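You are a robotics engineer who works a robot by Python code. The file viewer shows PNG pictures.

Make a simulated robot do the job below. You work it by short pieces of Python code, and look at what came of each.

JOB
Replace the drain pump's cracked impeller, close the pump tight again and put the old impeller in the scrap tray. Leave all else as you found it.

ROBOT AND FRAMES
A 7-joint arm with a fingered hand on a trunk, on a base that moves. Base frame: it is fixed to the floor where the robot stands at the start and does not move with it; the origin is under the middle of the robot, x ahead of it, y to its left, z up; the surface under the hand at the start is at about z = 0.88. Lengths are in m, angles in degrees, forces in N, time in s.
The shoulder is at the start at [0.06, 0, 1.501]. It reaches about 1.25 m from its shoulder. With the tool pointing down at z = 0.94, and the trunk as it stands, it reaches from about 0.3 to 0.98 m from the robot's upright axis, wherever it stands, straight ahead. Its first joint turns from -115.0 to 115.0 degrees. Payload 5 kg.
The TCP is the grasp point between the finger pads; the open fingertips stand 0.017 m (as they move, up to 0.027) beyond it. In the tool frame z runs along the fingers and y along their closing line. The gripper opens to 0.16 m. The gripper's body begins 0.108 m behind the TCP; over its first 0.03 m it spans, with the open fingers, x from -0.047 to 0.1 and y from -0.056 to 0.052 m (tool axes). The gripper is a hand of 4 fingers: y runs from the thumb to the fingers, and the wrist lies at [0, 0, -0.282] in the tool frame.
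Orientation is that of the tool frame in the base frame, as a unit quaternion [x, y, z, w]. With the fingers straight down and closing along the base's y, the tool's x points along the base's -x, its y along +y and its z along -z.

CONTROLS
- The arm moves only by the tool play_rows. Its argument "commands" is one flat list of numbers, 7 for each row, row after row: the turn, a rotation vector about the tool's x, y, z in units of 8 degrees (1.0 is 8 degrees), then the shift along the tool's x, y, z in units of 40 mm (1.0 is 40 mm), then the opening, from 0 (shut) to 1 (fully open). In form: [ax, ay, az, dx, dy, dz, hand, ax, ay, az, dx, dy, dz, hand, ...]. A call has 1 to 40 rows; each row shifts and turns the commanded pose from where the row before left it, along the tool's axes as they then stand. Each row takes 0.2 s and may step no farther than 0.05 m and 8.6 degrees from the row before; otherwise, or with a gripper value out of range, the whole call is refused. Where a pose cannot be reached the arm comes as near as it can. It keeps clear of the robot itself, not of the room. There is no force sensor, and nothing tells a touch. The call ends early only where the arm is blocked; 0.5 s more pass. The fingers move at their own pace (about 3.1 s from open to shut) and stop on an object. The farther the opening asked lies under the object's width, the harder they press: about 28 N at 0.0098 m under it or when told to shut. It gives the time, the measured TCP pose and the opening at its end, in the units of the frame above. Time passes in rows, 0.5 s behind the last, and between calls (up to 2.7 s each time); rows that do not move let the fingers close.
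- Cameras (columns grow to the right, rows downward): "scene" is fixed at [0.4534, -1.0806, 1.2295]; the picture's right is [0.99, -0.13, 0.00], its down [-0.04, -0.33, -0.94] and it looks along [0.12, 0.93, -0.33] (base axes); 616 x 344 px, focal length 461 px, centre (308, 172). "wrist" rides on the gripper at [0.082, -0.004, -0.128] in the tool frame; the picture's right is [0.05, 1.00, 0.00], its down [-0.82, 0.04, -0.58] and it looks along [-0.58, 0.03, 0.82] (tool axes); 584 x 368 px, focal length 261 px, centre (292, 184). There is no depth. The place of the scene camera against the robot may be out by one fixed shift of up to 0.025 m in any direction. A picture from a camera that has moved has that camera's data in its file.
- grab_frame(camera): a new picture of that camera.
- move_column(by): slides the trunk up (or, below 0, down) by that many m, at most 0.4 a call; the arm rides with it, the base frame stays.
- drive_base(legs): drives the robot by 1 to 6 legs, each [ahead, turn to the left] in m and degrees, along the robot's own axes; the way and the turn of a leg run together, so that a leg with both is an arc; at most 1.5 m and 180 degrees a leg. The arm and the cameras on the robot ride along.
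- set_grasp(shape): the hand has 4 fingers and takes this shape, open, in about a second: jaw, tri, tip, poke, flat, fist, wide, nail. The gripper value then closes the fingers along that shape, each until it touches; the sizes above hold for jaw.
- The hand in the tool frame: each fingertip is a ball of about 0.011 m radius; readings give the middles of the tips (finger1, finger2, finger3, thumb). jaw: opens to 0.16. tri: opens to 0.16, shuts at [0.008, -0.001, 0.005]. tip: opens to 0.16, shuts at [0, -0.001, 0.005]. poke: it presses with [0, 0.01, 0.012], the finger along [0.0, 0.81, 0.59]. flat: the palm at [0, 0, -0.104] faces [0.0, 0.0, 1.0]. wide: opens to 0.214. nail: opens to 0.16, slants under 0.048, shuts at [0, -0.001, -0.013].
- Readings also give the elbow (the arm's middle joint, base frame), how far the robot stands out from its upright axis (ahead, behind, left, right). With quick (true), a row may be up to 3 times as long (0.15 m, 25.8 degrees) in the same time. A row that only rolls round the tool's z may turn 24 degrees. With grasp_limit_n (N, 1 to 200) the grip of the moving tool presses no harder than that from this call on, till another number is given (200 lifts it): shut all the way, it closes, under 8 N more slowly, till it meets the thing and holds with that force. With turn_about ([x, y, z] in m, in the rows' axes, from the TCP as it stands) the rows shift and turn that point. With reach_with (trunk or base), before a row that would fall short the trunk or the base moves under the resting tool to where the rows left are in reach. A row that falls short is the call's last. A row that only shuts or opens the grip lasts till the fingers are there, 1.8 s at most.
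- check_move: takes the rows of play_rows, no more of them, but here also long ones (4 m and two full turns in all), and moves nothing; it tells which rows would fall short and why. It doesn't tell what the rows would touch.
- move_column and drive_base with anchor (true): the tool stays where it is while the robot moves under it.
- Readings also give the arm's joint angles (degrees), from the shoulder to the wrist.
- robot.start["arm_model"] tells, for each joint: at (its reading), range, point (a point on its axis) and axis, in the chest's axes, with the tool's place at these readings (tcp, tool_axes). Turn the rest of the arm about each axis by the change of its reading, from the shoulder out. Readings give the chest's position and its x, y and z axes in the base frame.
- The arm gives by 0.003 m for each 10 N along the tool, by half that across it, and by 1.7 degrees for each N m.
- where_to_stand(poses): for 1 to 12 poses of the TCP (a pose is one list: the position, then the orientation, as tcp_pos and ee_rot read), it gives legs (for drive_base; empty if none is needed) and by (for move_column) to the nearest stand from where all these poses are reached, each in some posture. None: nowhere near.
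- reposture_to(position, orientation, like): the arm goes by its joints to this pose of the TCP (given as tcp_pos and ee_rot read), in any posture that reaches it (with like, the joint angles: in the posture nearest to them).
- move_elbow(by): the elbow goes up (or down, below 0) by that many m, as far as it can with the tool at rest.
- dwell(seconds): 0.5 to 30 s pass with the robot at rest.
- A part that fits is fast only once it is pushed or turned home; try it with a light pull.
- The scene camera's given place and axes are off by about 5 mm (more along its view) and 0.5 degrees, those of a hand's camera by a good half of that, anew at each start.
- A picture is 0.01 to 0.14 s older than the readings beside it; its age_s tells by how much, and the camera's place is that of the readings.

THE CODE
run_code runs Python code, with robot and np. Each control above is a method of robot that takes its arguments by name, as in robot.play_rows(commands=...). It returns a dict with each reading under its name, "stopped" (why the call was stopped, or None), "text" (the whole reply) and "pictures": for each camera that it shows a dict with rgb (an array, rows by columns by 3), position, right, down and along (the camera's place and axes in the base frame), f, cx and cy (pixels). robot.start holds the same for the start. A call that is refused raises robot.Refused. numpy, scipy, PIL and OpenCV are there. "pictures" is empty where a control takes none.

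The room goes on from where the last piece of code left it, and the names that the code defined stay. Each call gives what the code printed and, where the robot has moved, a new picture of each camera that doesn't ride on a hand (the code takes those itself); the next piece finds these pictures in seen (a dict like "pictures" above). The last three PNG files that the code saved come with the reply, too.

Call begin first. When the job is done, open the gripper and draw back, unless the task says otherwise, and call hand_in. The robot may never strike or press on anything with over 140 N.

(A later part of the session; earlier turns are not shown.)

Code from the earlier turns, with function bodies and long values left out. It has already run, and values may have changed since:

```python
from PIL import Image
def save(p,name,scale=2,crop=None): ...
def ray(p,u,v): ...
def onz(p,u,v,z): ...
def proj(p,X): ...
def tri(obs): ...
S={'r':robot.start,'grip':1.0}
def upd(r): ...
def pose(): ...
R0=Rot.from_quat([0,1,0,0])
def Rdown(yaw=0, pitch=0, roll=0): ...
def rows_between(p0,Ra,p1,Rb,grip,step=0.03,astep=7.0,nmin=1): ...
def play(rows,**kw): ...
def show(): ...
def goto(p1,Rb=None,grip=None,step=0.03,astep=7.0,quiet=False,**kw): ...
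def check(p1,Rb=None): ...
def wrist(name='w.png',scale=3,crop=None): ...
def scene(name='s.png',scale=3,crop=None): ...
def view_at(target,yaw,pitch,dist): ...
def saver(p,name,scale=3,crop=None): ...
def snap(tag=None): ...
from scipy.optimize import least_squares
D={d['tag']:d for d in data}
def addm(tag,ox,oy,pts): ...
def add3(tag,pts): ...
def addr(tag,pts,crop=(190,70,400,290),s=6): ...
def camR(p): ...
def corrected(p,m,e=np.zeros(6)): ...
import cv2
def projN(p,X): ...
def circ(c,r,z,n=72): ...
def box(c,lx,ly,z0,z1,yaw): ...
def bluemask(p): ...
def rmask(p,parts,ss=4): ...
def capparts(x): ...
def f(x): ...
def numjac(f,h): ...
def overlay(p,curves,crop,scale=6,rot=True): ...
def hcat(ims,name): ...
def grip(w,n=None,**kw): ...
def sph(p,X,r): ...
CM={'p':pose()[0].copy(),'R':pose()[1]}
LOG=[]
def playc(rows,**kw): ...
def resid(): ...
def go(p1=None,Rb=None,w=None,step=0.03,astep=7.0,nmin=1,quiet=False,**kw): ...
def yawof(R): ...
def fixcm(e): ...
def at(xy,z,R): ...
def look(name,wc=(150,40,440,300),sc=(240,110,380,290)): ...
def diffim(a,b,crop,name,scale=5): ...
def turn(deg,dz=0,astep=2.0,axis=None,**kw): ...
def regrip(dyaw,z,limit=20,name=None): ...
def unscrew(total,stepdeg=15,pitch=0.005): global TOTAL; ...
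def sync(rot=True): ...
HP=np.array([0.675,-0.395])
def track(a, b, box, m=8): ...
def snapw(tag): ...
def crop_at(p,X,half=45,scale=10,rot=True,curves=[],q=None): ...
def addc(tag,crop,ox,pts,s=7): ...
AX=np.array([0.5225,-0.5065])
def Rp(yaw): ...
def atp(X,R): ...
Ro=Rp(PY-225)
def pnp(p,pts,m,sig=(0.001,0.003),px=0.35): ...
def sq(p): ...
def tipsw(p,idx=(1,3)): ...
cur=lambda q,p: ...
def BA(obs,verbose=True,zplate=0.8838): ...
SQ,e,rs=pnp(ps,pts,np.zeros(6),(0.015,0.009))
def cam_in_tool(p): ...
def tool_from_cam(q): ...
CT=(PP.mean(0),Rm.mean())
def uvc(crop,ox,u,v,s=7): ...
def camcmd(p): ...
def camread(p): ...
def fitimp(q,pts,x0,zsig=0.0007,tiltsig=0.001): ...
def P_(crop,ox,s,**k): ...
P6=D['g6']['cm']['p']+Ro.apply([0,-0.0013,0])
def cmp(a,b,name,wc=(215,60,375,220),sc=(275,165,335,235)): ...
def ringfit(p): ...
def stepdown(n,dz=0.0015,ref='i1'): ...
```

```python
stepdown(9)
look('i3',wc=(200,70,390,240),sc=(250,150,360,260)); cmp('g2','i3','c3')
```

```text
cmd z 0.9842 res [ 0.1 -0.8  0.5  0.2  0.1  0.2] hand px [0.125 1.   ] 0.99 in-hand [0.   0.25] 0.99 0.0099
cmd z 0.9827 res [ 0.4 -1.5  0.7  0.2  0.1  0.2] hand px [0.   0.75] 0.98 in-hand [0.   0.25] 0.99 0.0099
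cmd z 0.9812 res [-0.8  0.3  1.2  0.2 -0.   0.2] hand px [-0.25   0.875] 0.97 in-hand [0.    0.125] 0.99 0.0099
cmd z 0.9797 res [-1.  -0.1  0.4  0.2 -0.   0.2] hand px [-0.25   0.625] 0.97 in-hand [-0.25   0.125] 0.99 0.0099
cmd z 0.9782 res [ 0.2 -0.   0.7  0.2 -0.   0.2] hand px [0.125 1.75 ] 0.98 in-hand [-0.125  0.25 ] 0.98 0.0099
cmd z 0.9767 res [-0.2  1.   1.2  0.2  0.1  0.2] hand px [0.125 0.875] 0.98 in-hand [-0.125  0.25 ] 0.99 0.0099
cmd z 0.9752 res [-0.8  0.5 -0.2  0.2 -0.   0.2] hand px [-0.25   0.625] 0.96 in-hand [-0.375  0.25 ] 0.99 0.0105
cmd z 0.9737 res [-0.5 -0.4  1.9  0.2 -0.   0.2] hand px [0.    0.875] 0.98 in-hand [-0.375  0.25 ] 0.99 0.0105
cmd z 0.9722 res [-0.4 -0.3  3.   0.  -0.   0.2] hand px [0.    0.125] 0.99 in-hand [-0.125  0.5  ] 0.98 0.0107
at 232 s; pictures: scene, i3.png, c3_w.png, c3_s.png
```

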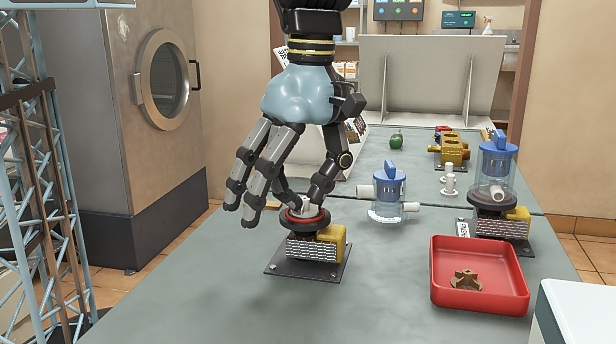

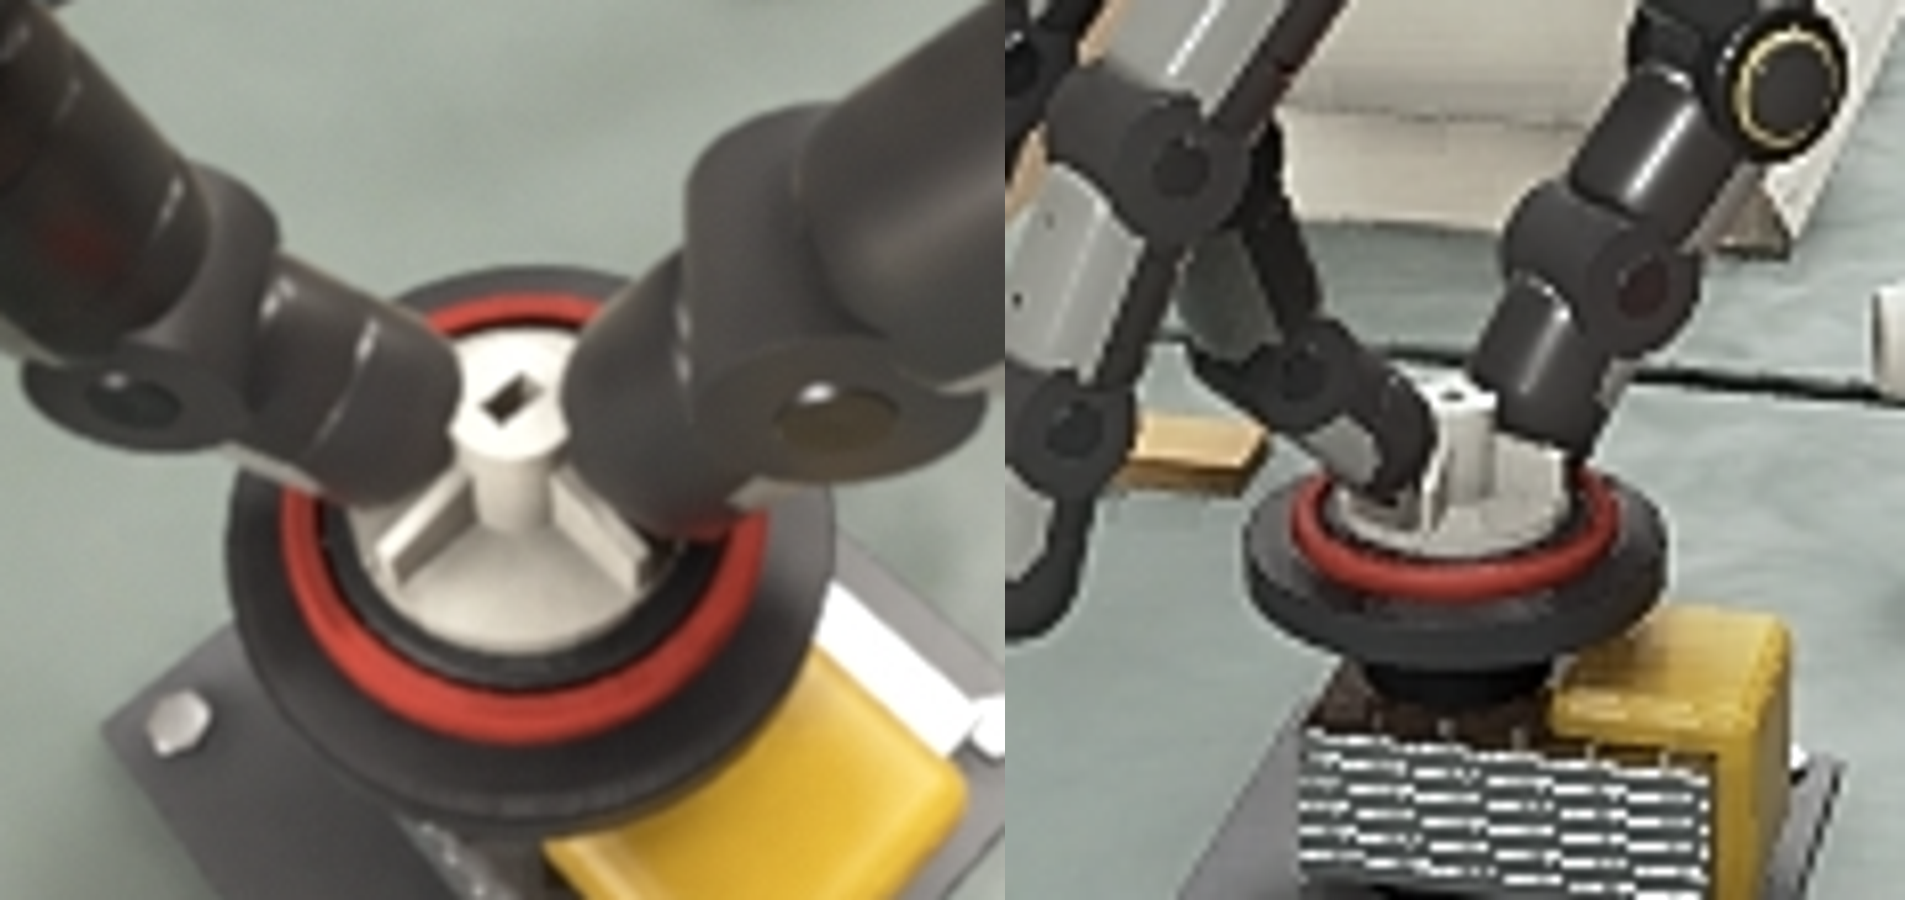

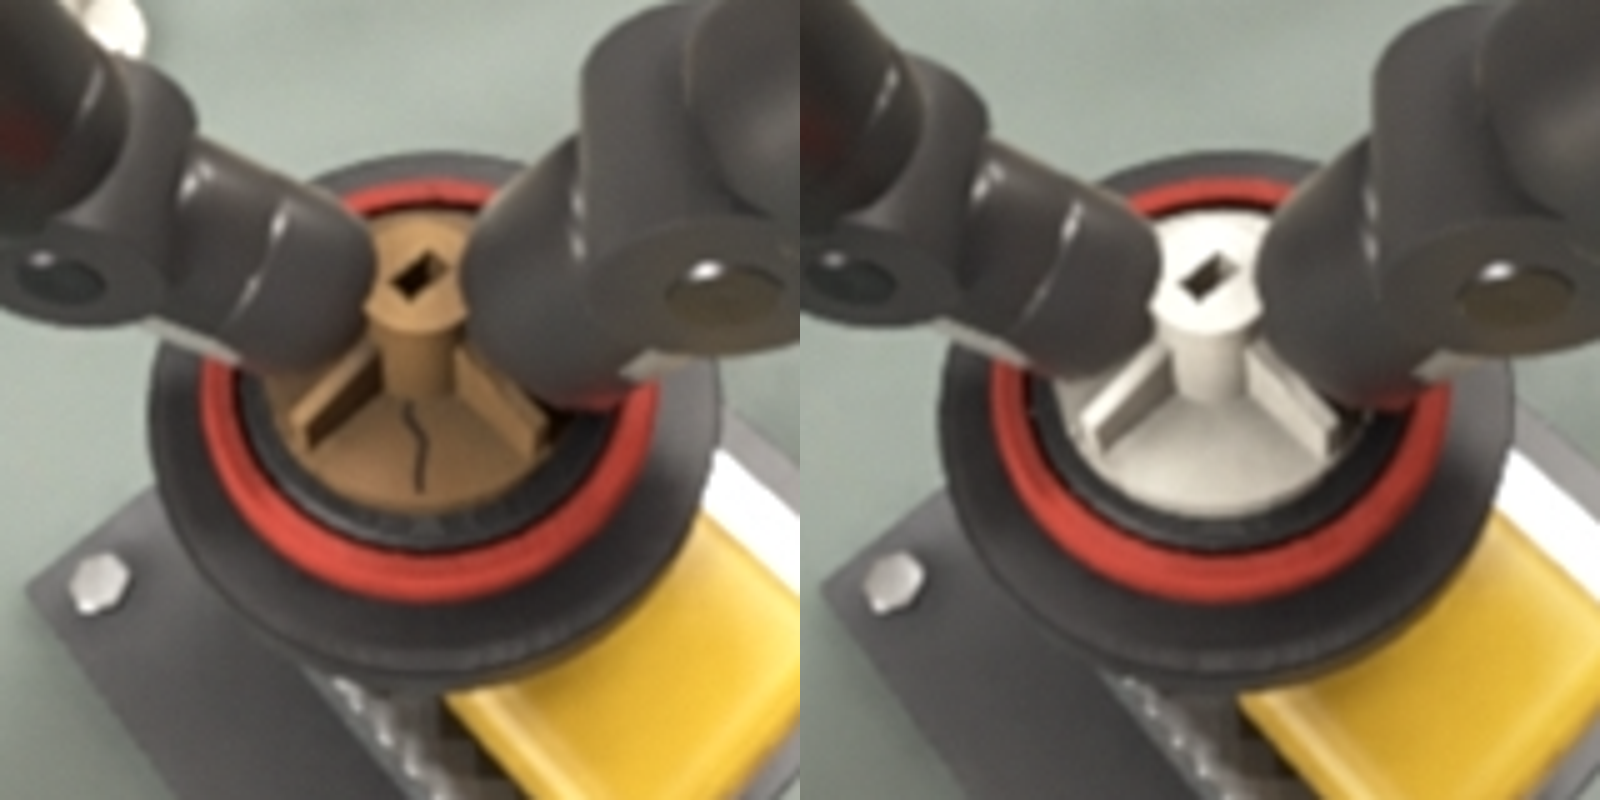

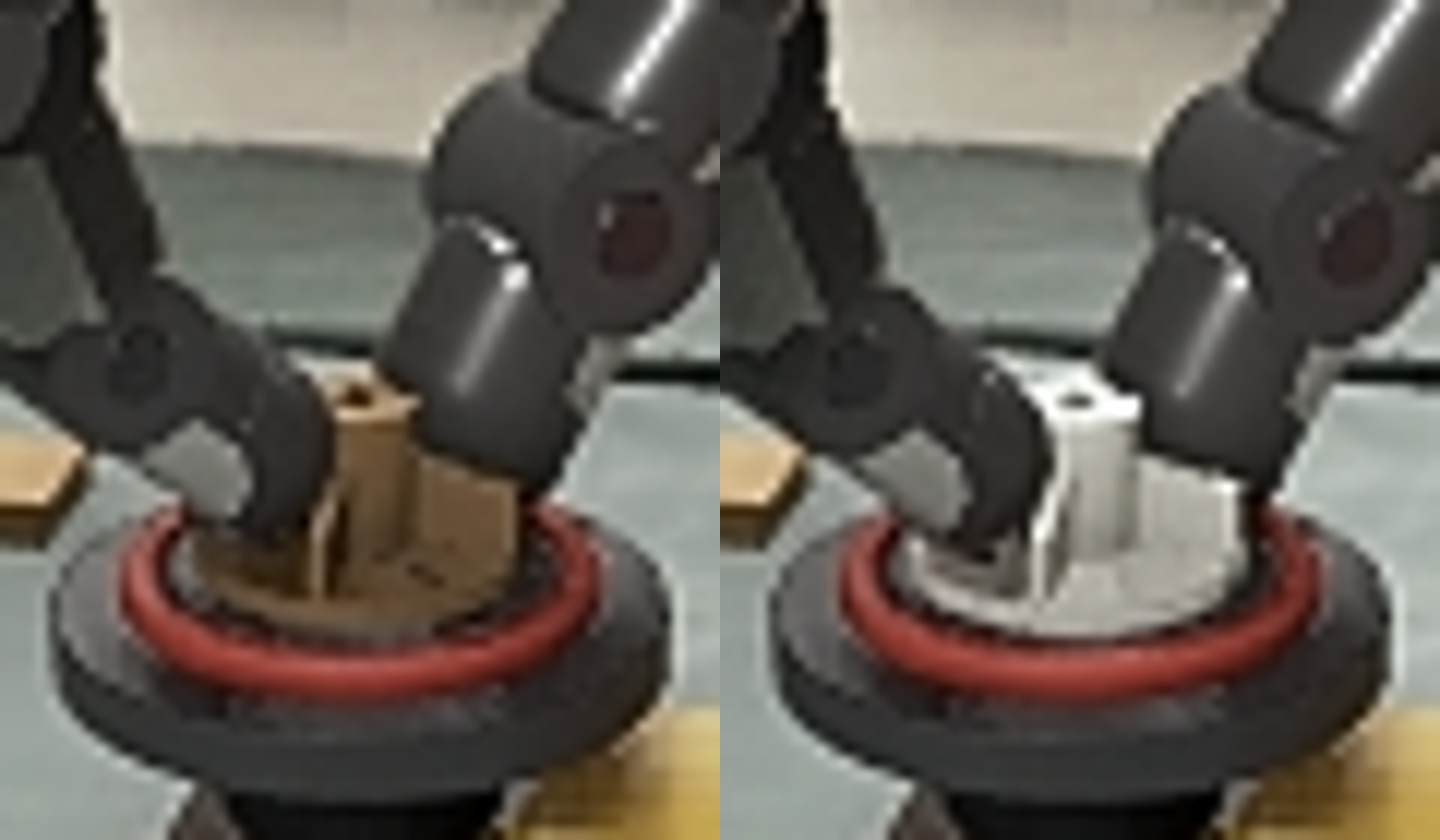

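```python
stepdown(2,dz=0.001)
go([*CM['p'][:2],0.974],nmin=2)
go(w=0.034,nmin=2)
look('i4',wc=(200,70,390,240),sc=(250,150,360,260))
go([*CM['p'][:2],1.0],step=0.005)
go(nmin=2)
look('i5',wc=(200,70,390,240),sc=(250,150,360,260)); cmp('g0','i5','c5')
```

```text
cmd z 0.9712 res [-0.1 -0.4  4.3  0.2  0.1  0.1] hand px [0.    0.125] 0.98 in-hand [0.   0.75] 0.97 0.0106
cmd z 0.9702 res [-0.  -0.4  5.2  0.2  0.1  0.1] hand px [0. 0.] 1.0 in-hand [0.   0.75] 0.97 0.0106
t 233.8 cmd [ 0.5229 -0.5064  0.974 ] yaw -246.3 res [-0.4 -0.5  1.9  0.2  0.1  0.1] w 0.0101
t 235.4 cmd [ 0.5229 -0.5064  0.974 ] yaw -246.3 res [-1.4 -0.   2.6  0.1  0.2  0.2] w 0.0352
t 237.1 cmd [ 0.5229 -0.5064  1.    ] yaw -246.3 res [-0.5 -0.1  0.6 -0.   0.1  0.2] w 0.0352
t 237.6 cmd [ 0.5229 -0.5064  1.    ] yaw -246.3 res [-0.5 -0.3  0.6  0.1  0.2  0.2] w 0.0352
at 238 s; pictures: scene, i5.png, c5_w.png, c5_s.png
```

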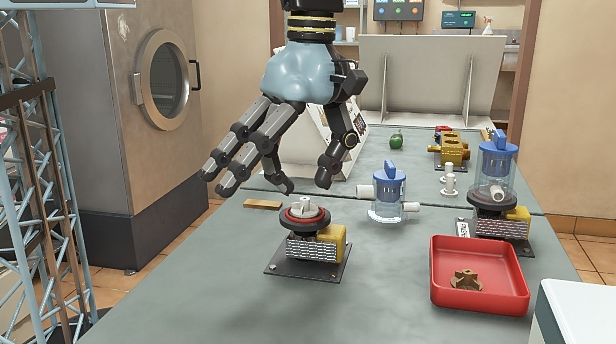

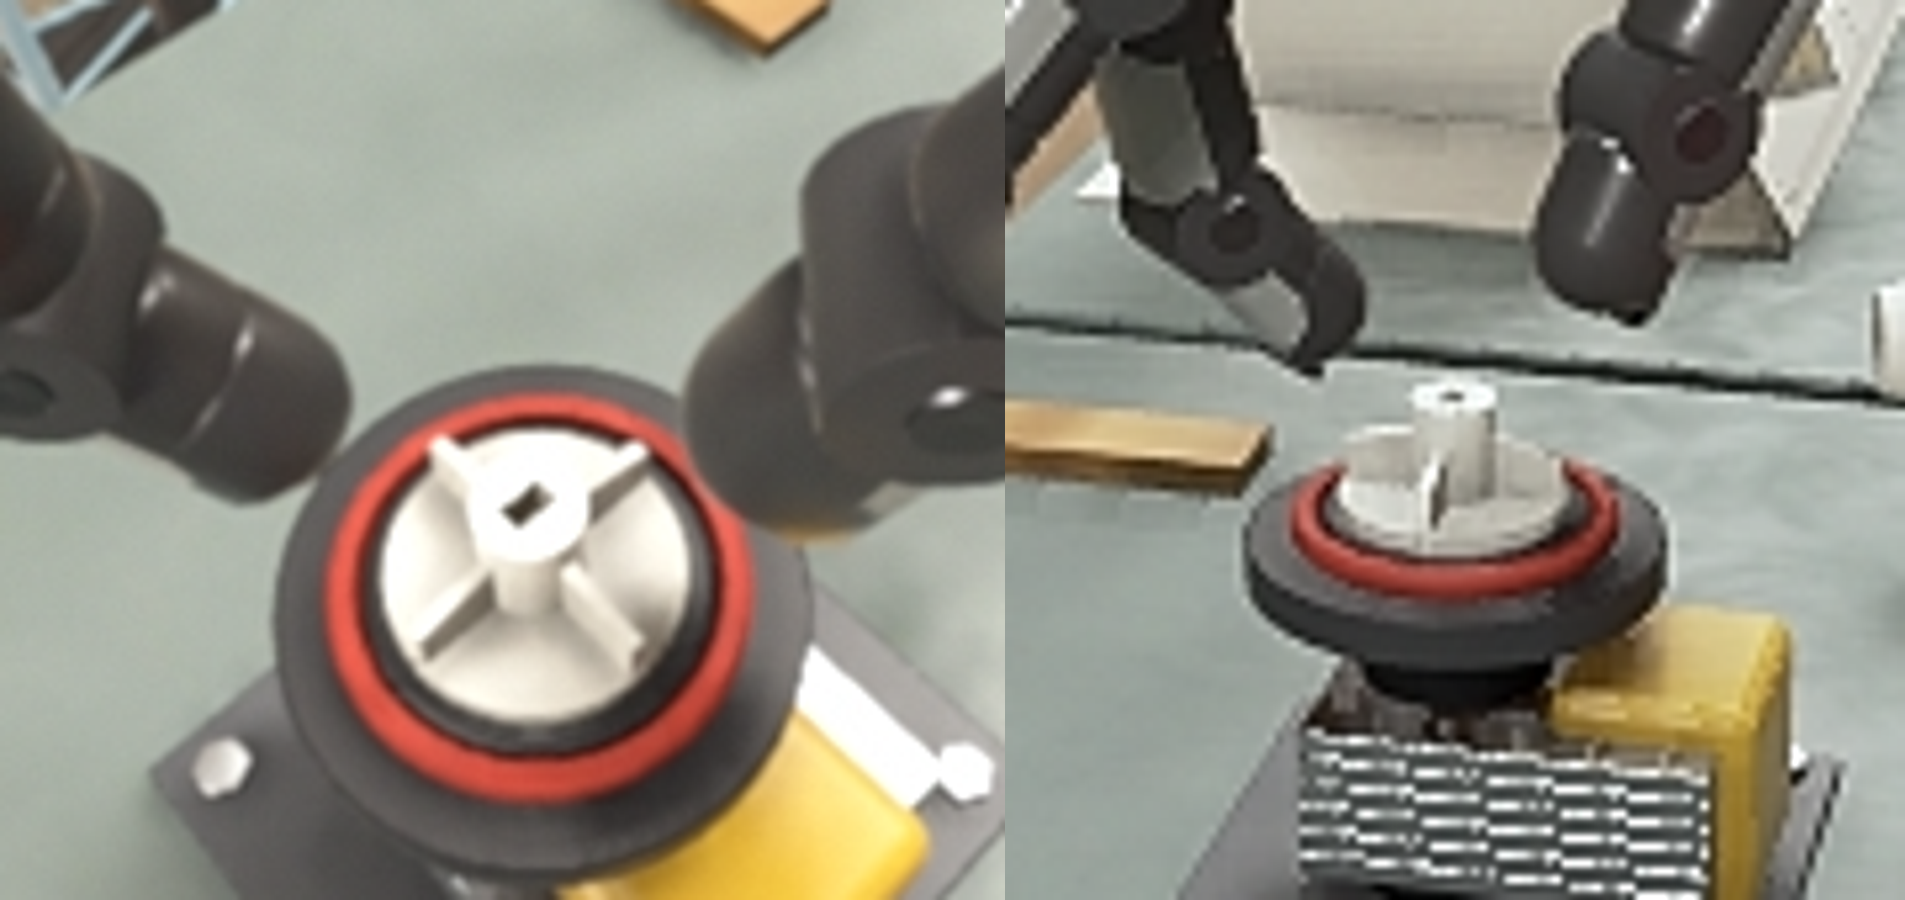

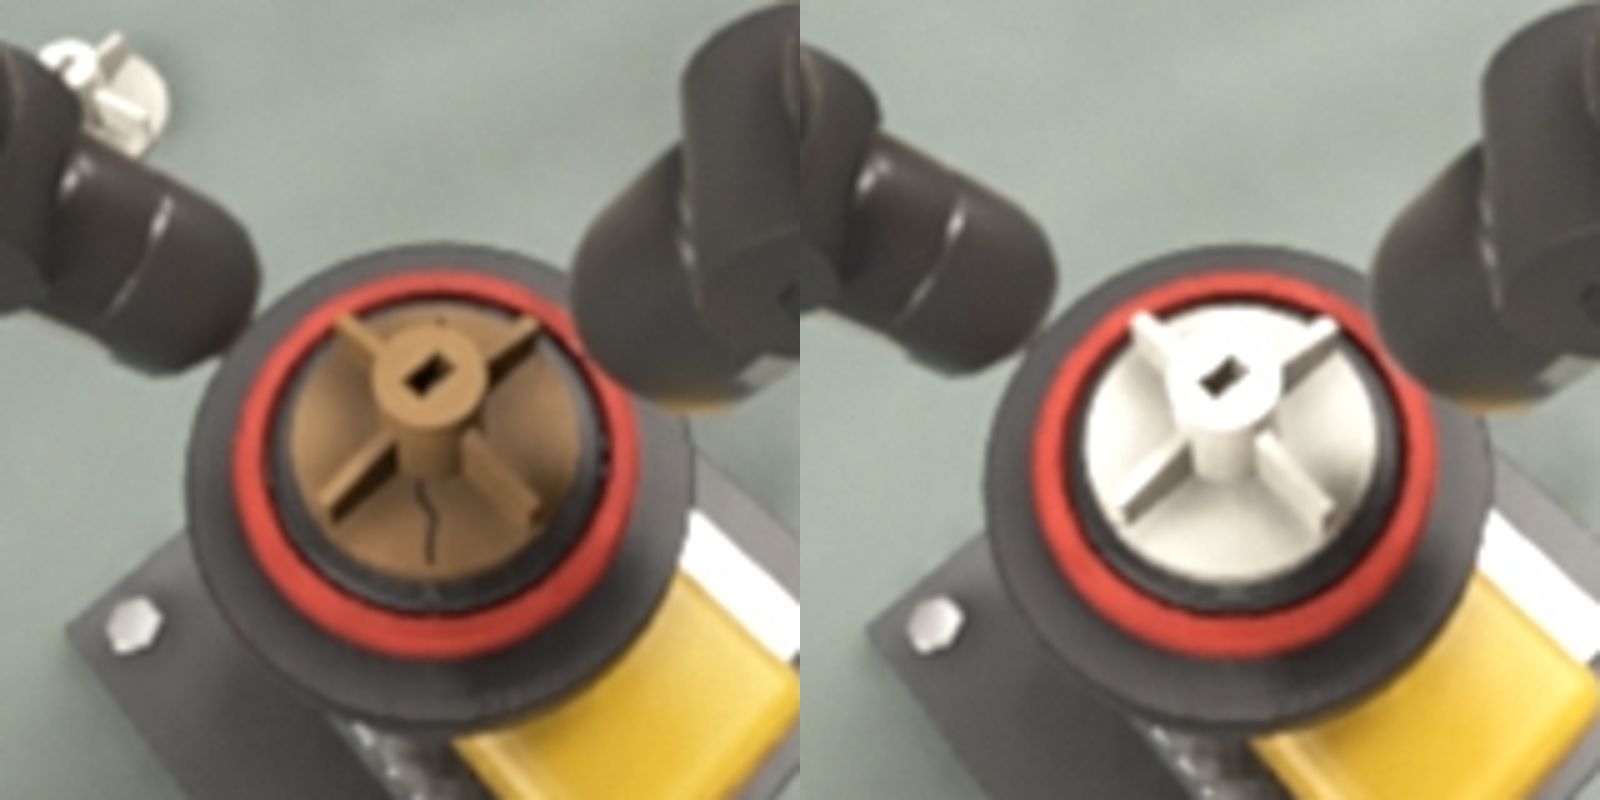

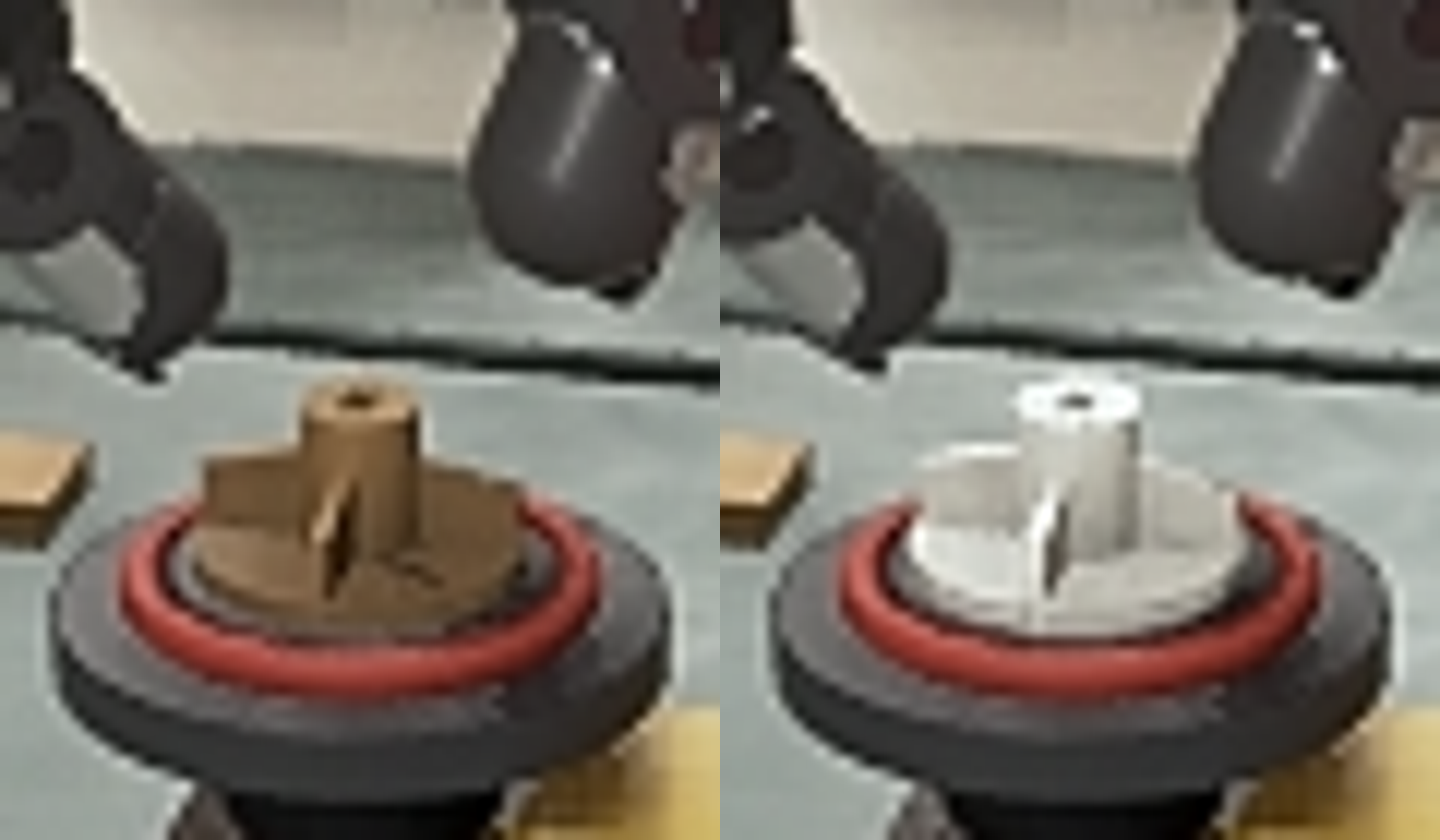

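```python
go([*CM['p'][:2],1.09],step=0.02)
upd(robot.set_grasp(shape='jaw')); S['grip']=1.0
go([*AX,1.09],Rdown(-170),w=0.10)
go([0.6,-0.45,1.09],Rdown(-90))
Rg=Rdown(-6.3)
go(at(HP,1.07,Rg),Rg)
go(at(HP,1.03,Rg),Rg); go(nmin=2)
p=snapw('k0'); print(S['r']['joint angles'],S['r']['elbow'])
def fitcap(q,x0,free=(0,1,3),verbose=True):
    # x: cx,cy,dz(bottom of housing),yaw ; fit blue silhouette
    def parts(x):
        z=x[2]
        return [np.r_[circ(x[:2],0.0262,z+0.0740),circ(x[:2],0.0262,z+0.0790)],box(x[:2],0.0095,0.044,z+0.079,z+0.0985,x[3]*1000)]
    x0=np.array(x0,float); bm=bluemask(q)
    roi=cv2.dilate((rmask(q,parts(x0))>0).astype(np.uint8),np.ones((21,21)))>0
    def full(y):
        x=x0.copy(); x[list(free)]=y; return x
    f=lambda y:(cv2.GaussianBlur(rmask(q,parts(full(y))),(0,0),0.8)-bm)[roi]
    s=least_squares(f,x0[list(free)],jac=numjac(f,0.0005),loss='soft_l1',f_scale=0.2,x_scale=0.001,max_nfev=20)
    x=full(s.x); return x,parts(x)
q=camread(p); x,parts=fitcap(q,[*HP,0.88,-0.0063]); print(x)
im,c=crop_at(p,[*HP,0.95],75,6,True,[parts[0][73:],parts[1][[4,5,6,7,4]],circ(x[:2],0.0352,0.88)],q); im.save('k0.png')
```

```text
t 239.1 cmd [ 0.5229 -0.5064  1.09  ] yaw -246.3 res [-0.8 -0.   2.   0.1  0.   0.2] w 0.0352
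t 242.8 cmd [ 0.5225 -0.5065  1.09  ] yaw -170.0 res [-0.4 -0.3  2.2  0.1 -0.2 -0.2] w 0.0982
t 245.6 cmd [ 0.6  -0.45  1.09] yaw -90.0 res [ 0.2 -0.1 -0.1 -0.2  0.4 -0. ] w 0.0982
t 248.5 cmd [ 0.6751 -0.394   1.07  ] yaw -6.3 res [-0.1  0.7  0.2  0.4  0.2 -0. ] w 0.0982
t 249.5 cmd [ 0.6751 -0.394   1.03  ] yaw -6.3 res [-1.4 -0.3 -0.7  0.3  0.1 -0.1] w 0.0982
t 249.9 cmd [ 0.6751 -0.394   1.03  ] yaw -6.3 res [-1.5 -0.3 -0.6  0.3  0.1 -0.1] w 0.0982
[49.2, 57.1, 24.3, 90.7, -32.6, 39.6, -92.8] [0.3608, -0.3201, 1.6421]
[ 0.6766 -0.3955  0.88   -0.0073]
at 250 s; pictures: scene, k0.png
```

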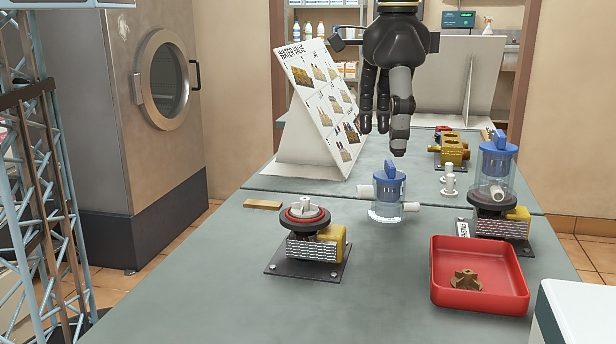

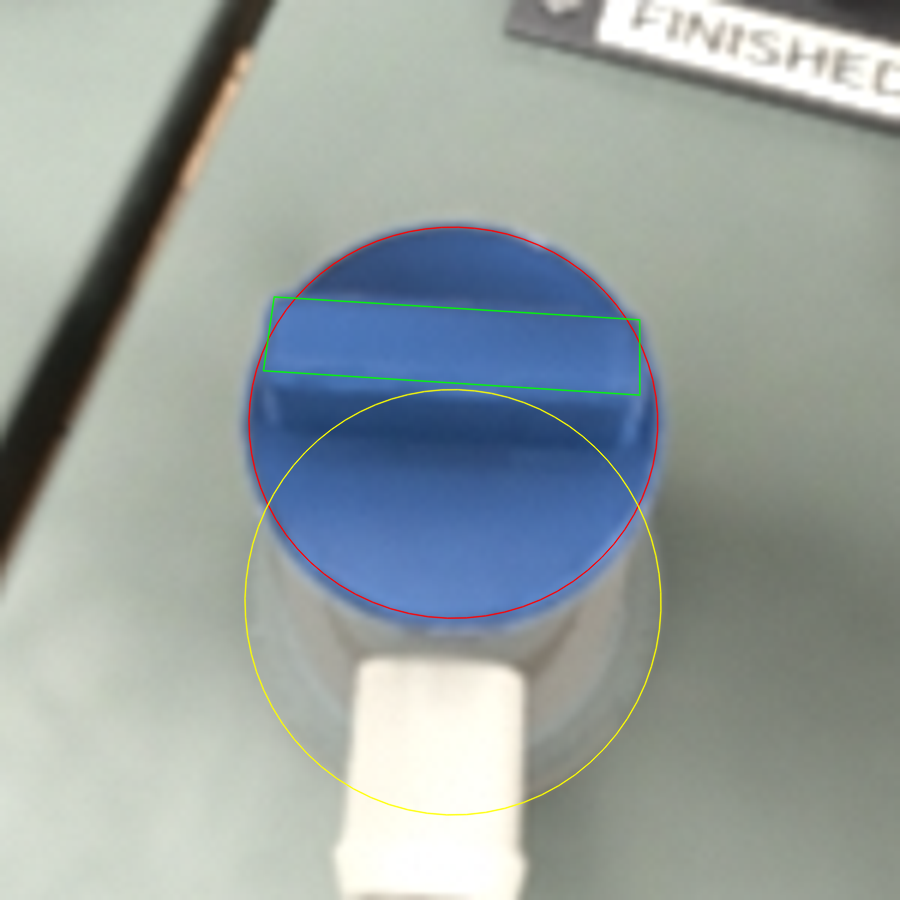

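```python
fixcm(np.r_[np.mean(LOG[-3:],0)[:3],np.mean(LOG[-3:],0)[3:]*0.8])
HP=x[:2].copy(); Rg=Rdown(-7.0)
go(at(HP,1.0,Rg),Rg,w=0.11,step=0.01)
s_=scene(None); d,c=track(D['i5_s'],s_,(358,185,420,225),20); print(d,c)
if np.abs(d).max()<1:
    go(at(HP,0.929,Rg),Rg,step=0.01); go(nmin=2)
look('k1',sc=(320,130,460,260));
```

```text
t 251.0 cmd [ 0.6767 -0.3945  1.    ] yaw -7.0 res [ 1.5  0.8  2.  -0.2  0.2  0.1] w 0.1063
[0. 0.] 0.97
t 253.2 cmd [ 0.6767 -0.3945  0.929 ] yaw -7.0 res [ 3.2 -0.7  1.3 -0.3  0.1  0.2] w 0.1063
t 253.6 cmd [ 0.6767 -0.3945  0.929 ] yaw -7.0 res [ 3.3 -0.9  1.1 -0.3  0.1  0.2] w 0.1063
at 254 s; pictures: scene, k1.png
```

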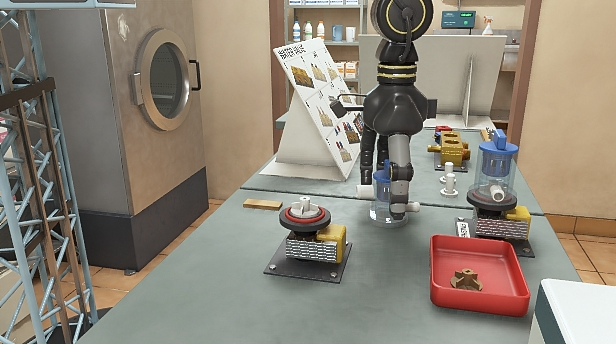

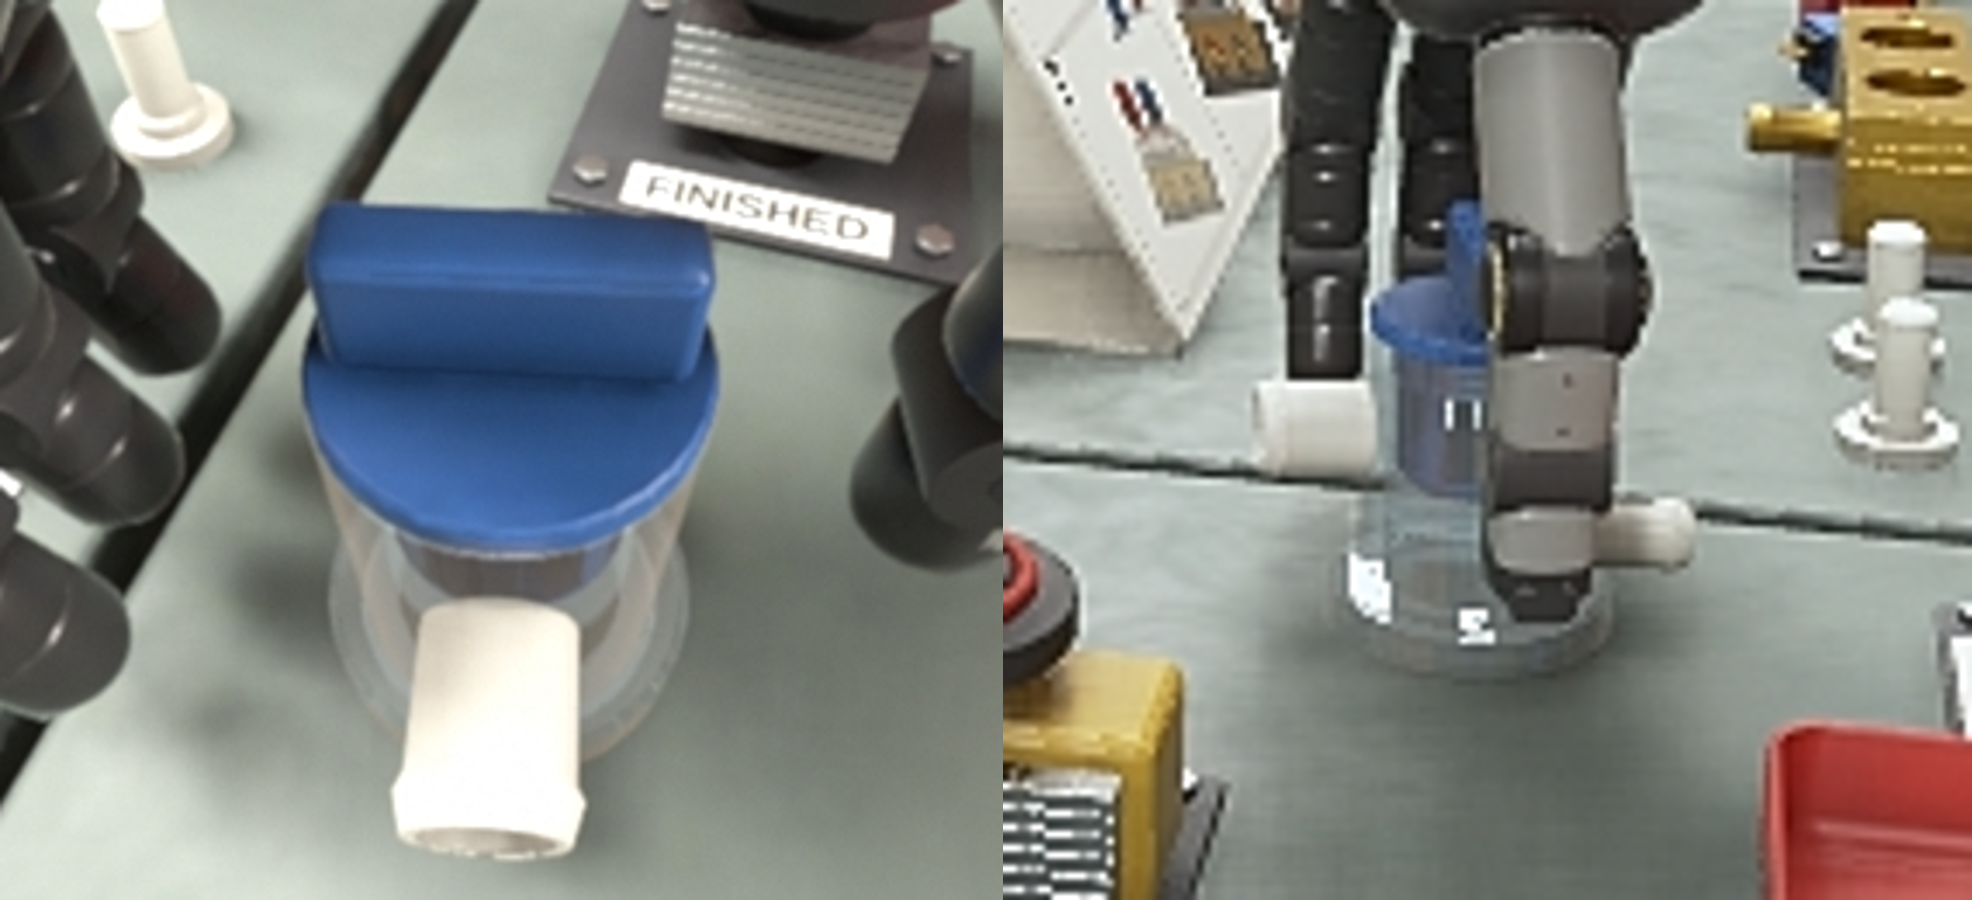

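```python
def toolcam(p):
    # camera of a hand standing upright at the origin with yaw 0
    q=dict(p);q['position']=R0.apply(CT[0]);q['right'],q['down'],q['along']=(R0*CT[1]).as_matrix().T;return q
def inhand(tag):
    x,parts=fitcap(toolcam(D[tag]),[0,0,-0.049,0],free=(0,1,2,3)); print(tag,'axis in tool x %.4f y %.4f bottom %.4f yaw %.1f'%(-x[0],x[1],x[2],x[3]*1000)); return x
for t in ('h5','h4','h10','p2','k1'): xx=inhand(t)
```

```text
h5 axis in tool x -0.0056 y -0.0001 bottom -0.0593 yaw -5.5
h4 axis in tool x -0.0027 y -0.0012 bottom -0.0505 yaw 1.0
h10 axis in tool x 0.0007 y -0.0010 bottom -0.0515 yaw 0.3
p2 axis in tool x -0.0004 y -0.0006 bottom -0.0503 yaw -1.3
k1 axis in tool x 0.0012 y -0.0006 bottom -0.0493 yaw -1.3
at 254 s; pictures: none, as the robot has not moved
```

```python
go(CM['p']+CM['R'].apply([0.002,0,-0.001]),w=0.07,nmin=1)
go(w=0.07,nmin=1)
r=go(w=0.0,nmin=4,grasp_limit_n=6); print(r['fingertips'])
r=go(w=0.0,nmin=5,grasp_limit_n=20); print(r['fingertips'])
r=go(nmin=4); print(r['fingertips'])
look('k2',sc=(320,130,460,260))
r=go(CM['p']+[0,0,0.02],step=0.004); print(r['fingertips'])
look('k3',sc=(320,130,460,260)); inhand('k2'); inhand('k3');
```

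```text
t 254.3 cmd [ 0.6747 -0.3943  0.93  ] yaw -7.0 res [ 2.1 -1.   0.7 -0.3  0.1  0.2] w 0.0926
t 255.3 cmd [ 0.6747 -0.3943  0.93  ] yaw -7.0 res [ 2.2 -0.9  0.7 -0.3  0.1  0.2] w 0.0696
t 257.5 cmd [ 0.6747 -0.3943  0.93  ] yaw -7.0 res [ 2.3 -0.5  0.8 -0.3  0.1  0.2] w 0.0405
[[0.0299, 0.0198, 0.0074], [0.0002, 0.0379, 0.0066], [-0.0299, 0.0197, 0.0068], [0.0006, -0.0405, 0.0045]]
t 258.6 cmd [ 0.6747 -0.3943  0.93  ] yaw -7.0 res [ 2.1 -0.9  0.6 -0.2  0.2  0.2] w 0.0383
[[0.0294, 0.0192, 0.006], [-0.0004, 0.0363, 0.0058], [-0.0295, 0.0191, 0.0064], [0.0005, -0.0364, 0.0039]]
t 259.5 cmd [ 0.6747 -0.3943  0.93  ] yaw -7.0 res [ 2.1 -0.9  0.6 -0.2  0.2  0.2] w 0.0383
[[0.0294, 0.0192, 0.006], [-0.0004, 0.0363, 0.0058], [-0.0295, 0.0191, 0.0064], [0.0005, -0.0364, 0.0039]]
t 261.2 cmd [ 0.6747 -0.3943  0.95  ] yaw -7.0 res [ 1.5  0.2  0.4 -0.3  0.1  0.2] w 0.0383
[[0.03, 0.0194, 0.007], [-0.0004, 0.0363, 0.0058], [-0.0295, 0.0191, 0.0064], [0.0005, -0.0364, 0.0039]]
k2 axis in tool x -0.0009 y 0.0004 bottom -0.0502 yaw -2.1
k3 axis in tool x -0.0007 y 0.0005 bottom -0.0502 yaw -1.5
at 261 s; pictures: scene, k2.png, k3.png
```

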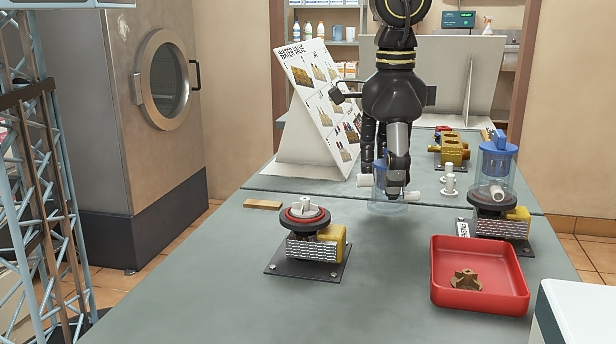

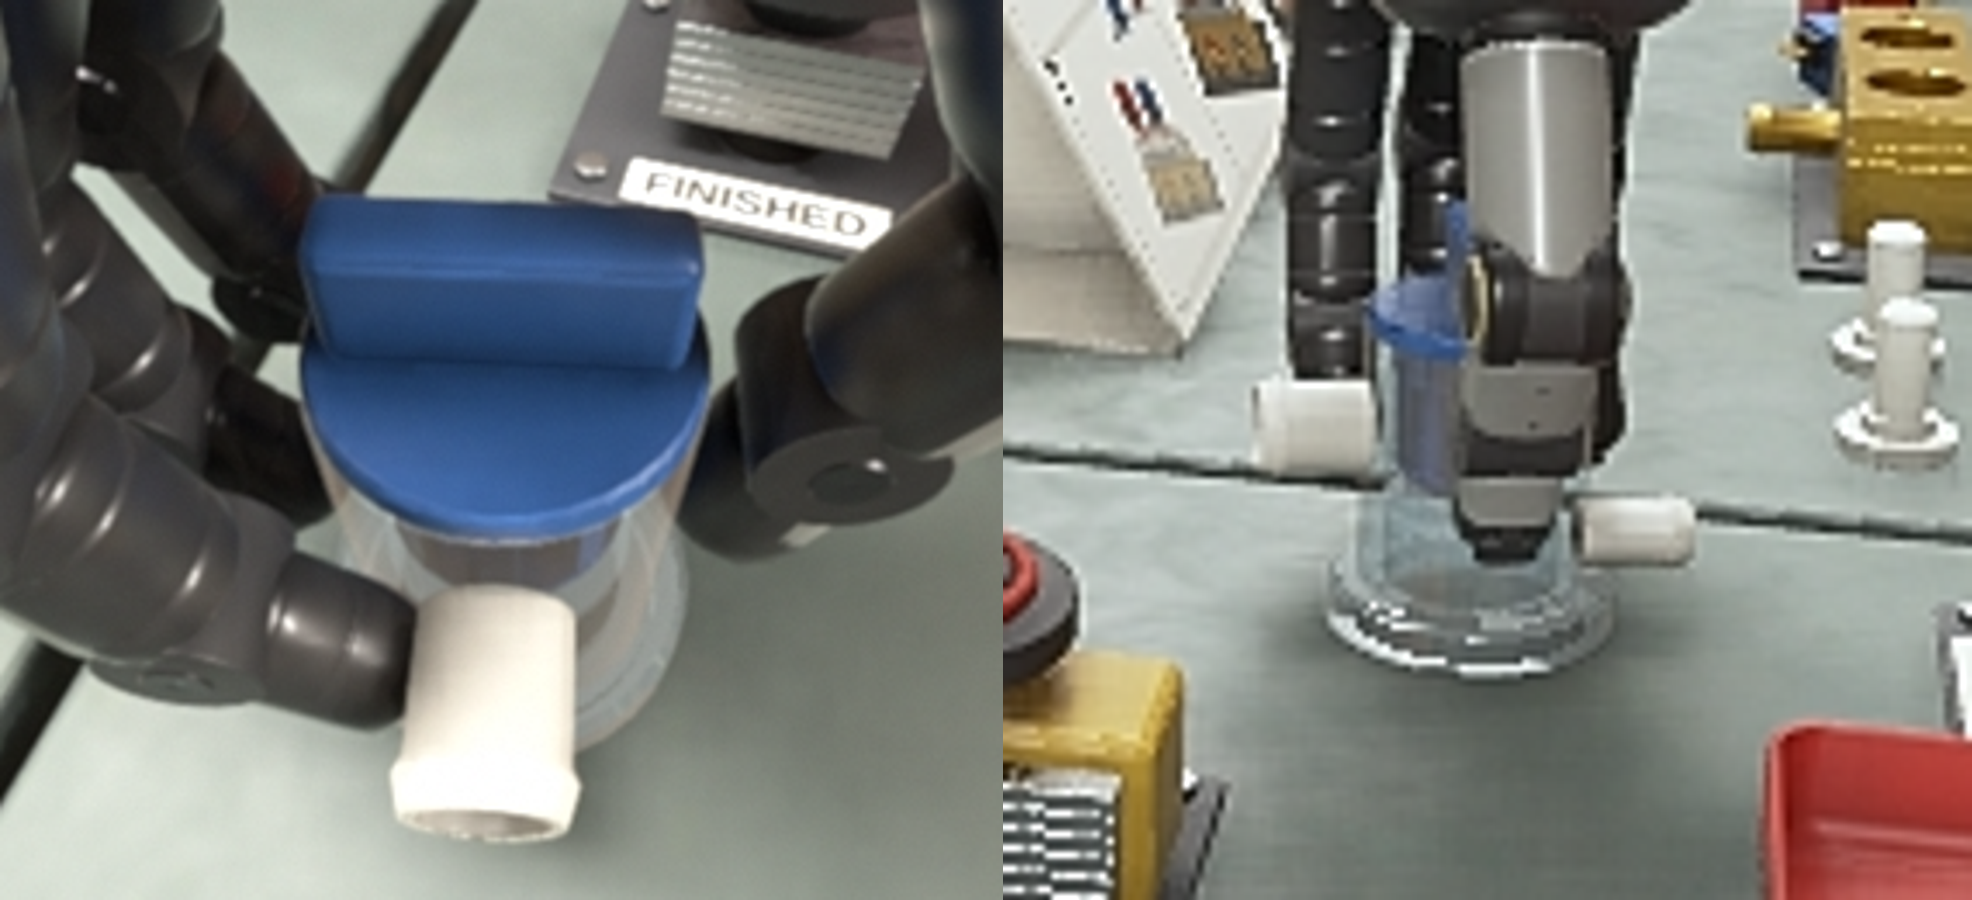

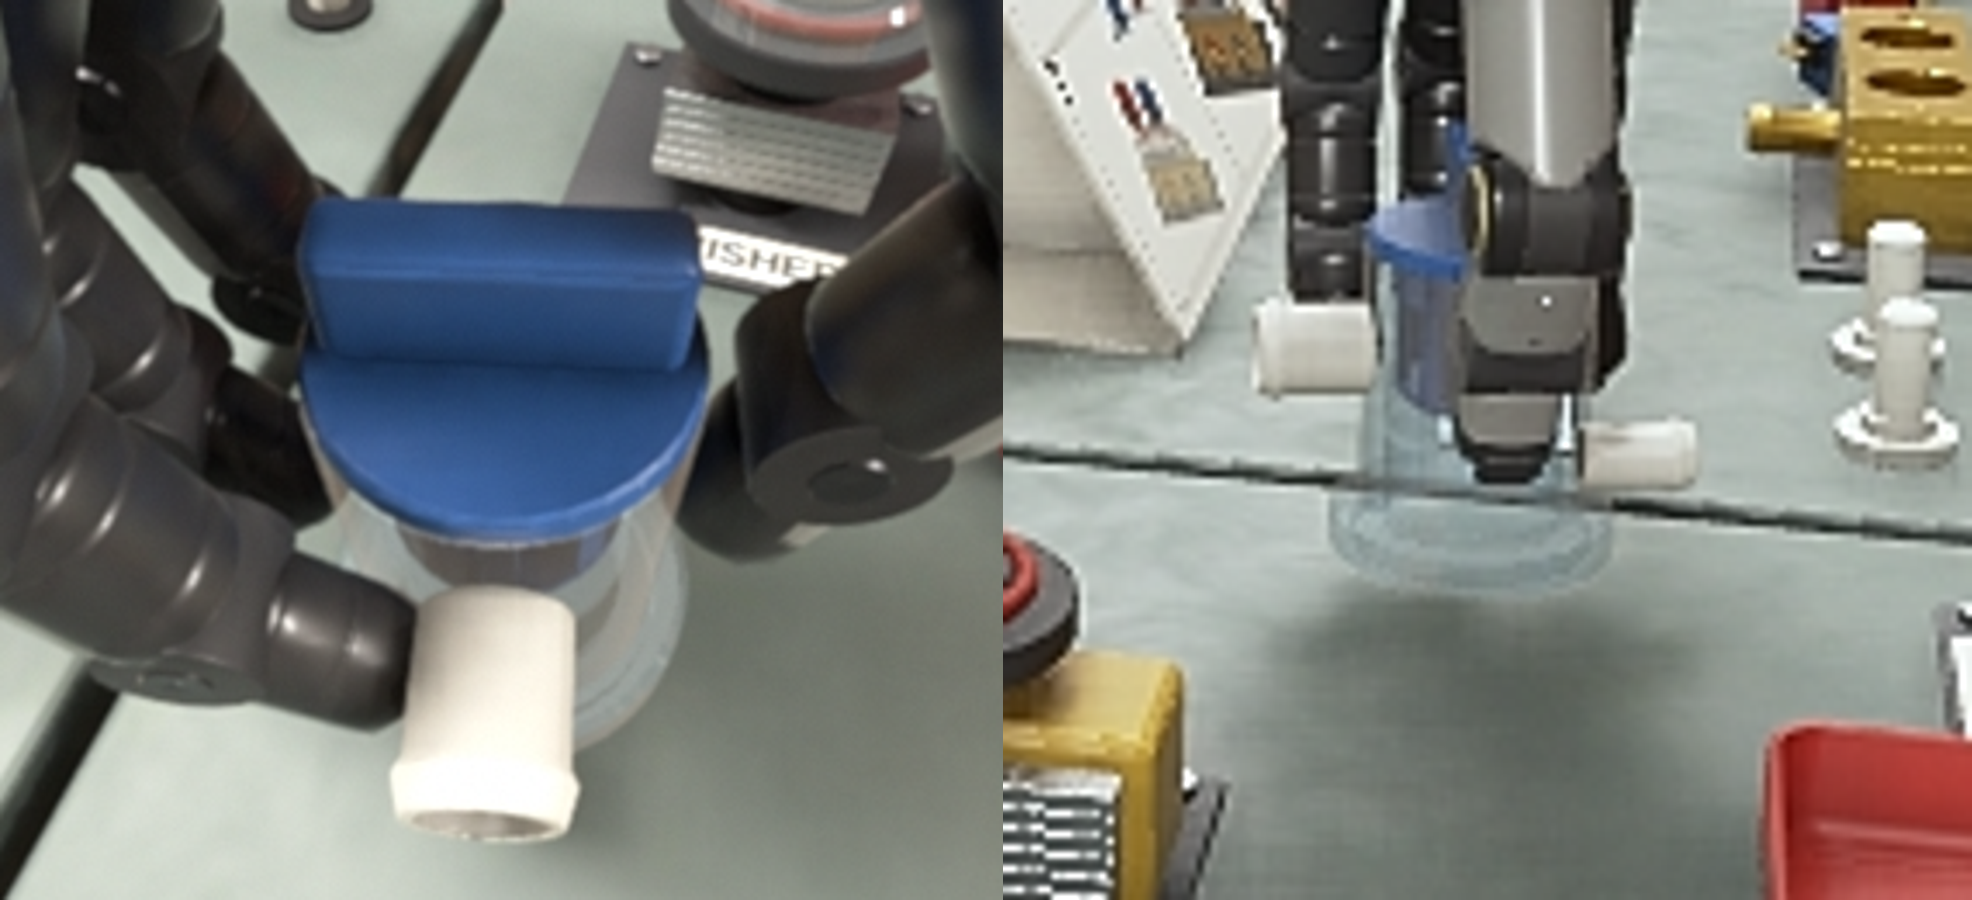

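```python
fixcm(np.r_[np.mean(LOG[-3:],0)[:3]*[1,1,1],np.mean(LOG[-3:],0)[3:]*0.7])
GO=np.array([-0.0003,-0.0005,0])
go([*CM['p'][:2],1.07],step=0.015)
Rk=Rdown(-17)
go(at(AX,1.07,Rk),Rk,step=0.015,astep=3)
go(at(AX,1.032,Rk),Rk,step=0.006); go(nmin=2)
look('m0',wc=(170,20,410,270),sc=(255,140,355,250)); print(S['r']['joint angles'],S['r']['fingertips'])
```

```text
t 263.1 cmd [ 0.6766 -0.3948  1.07  ] yaw -6.8 res [-2.1 -1.2  0.3 -0.2 -0.   0.1] w 0.0386
t 266.3 cmd [ 0.5224 -0.5059  1.07  ] yaw -17.0 res [-1.1 -0.9 -1.2  0.1 -0.4 -0.1] w 0.0388
t 268.2 cmd [ 0.5224 -0.5059  1.032 ] yaw -17.0 res [-2.1  0.  -0.5  0.1 -0.2 -0.1] w 0.0389
t 268.7 cmd [ 0.5224 -0.5059  1.032 ] yaw -17.0 res [-2.1  0.  -0.6  0.1 -0.2 -0.1] w 0.0389
[63.6, 53.0, 21.7, 99.0, -31.3, 34.0, -96.3] [[0.0307, 0.0183, 0.0063], [-0.0004, 0.0363, 0.0058], [-0.0295, 0.0191, 0.0064], [0.0005, -0.0364, 0.0039]]
at 269 s; pictures: scene, m0.png
```

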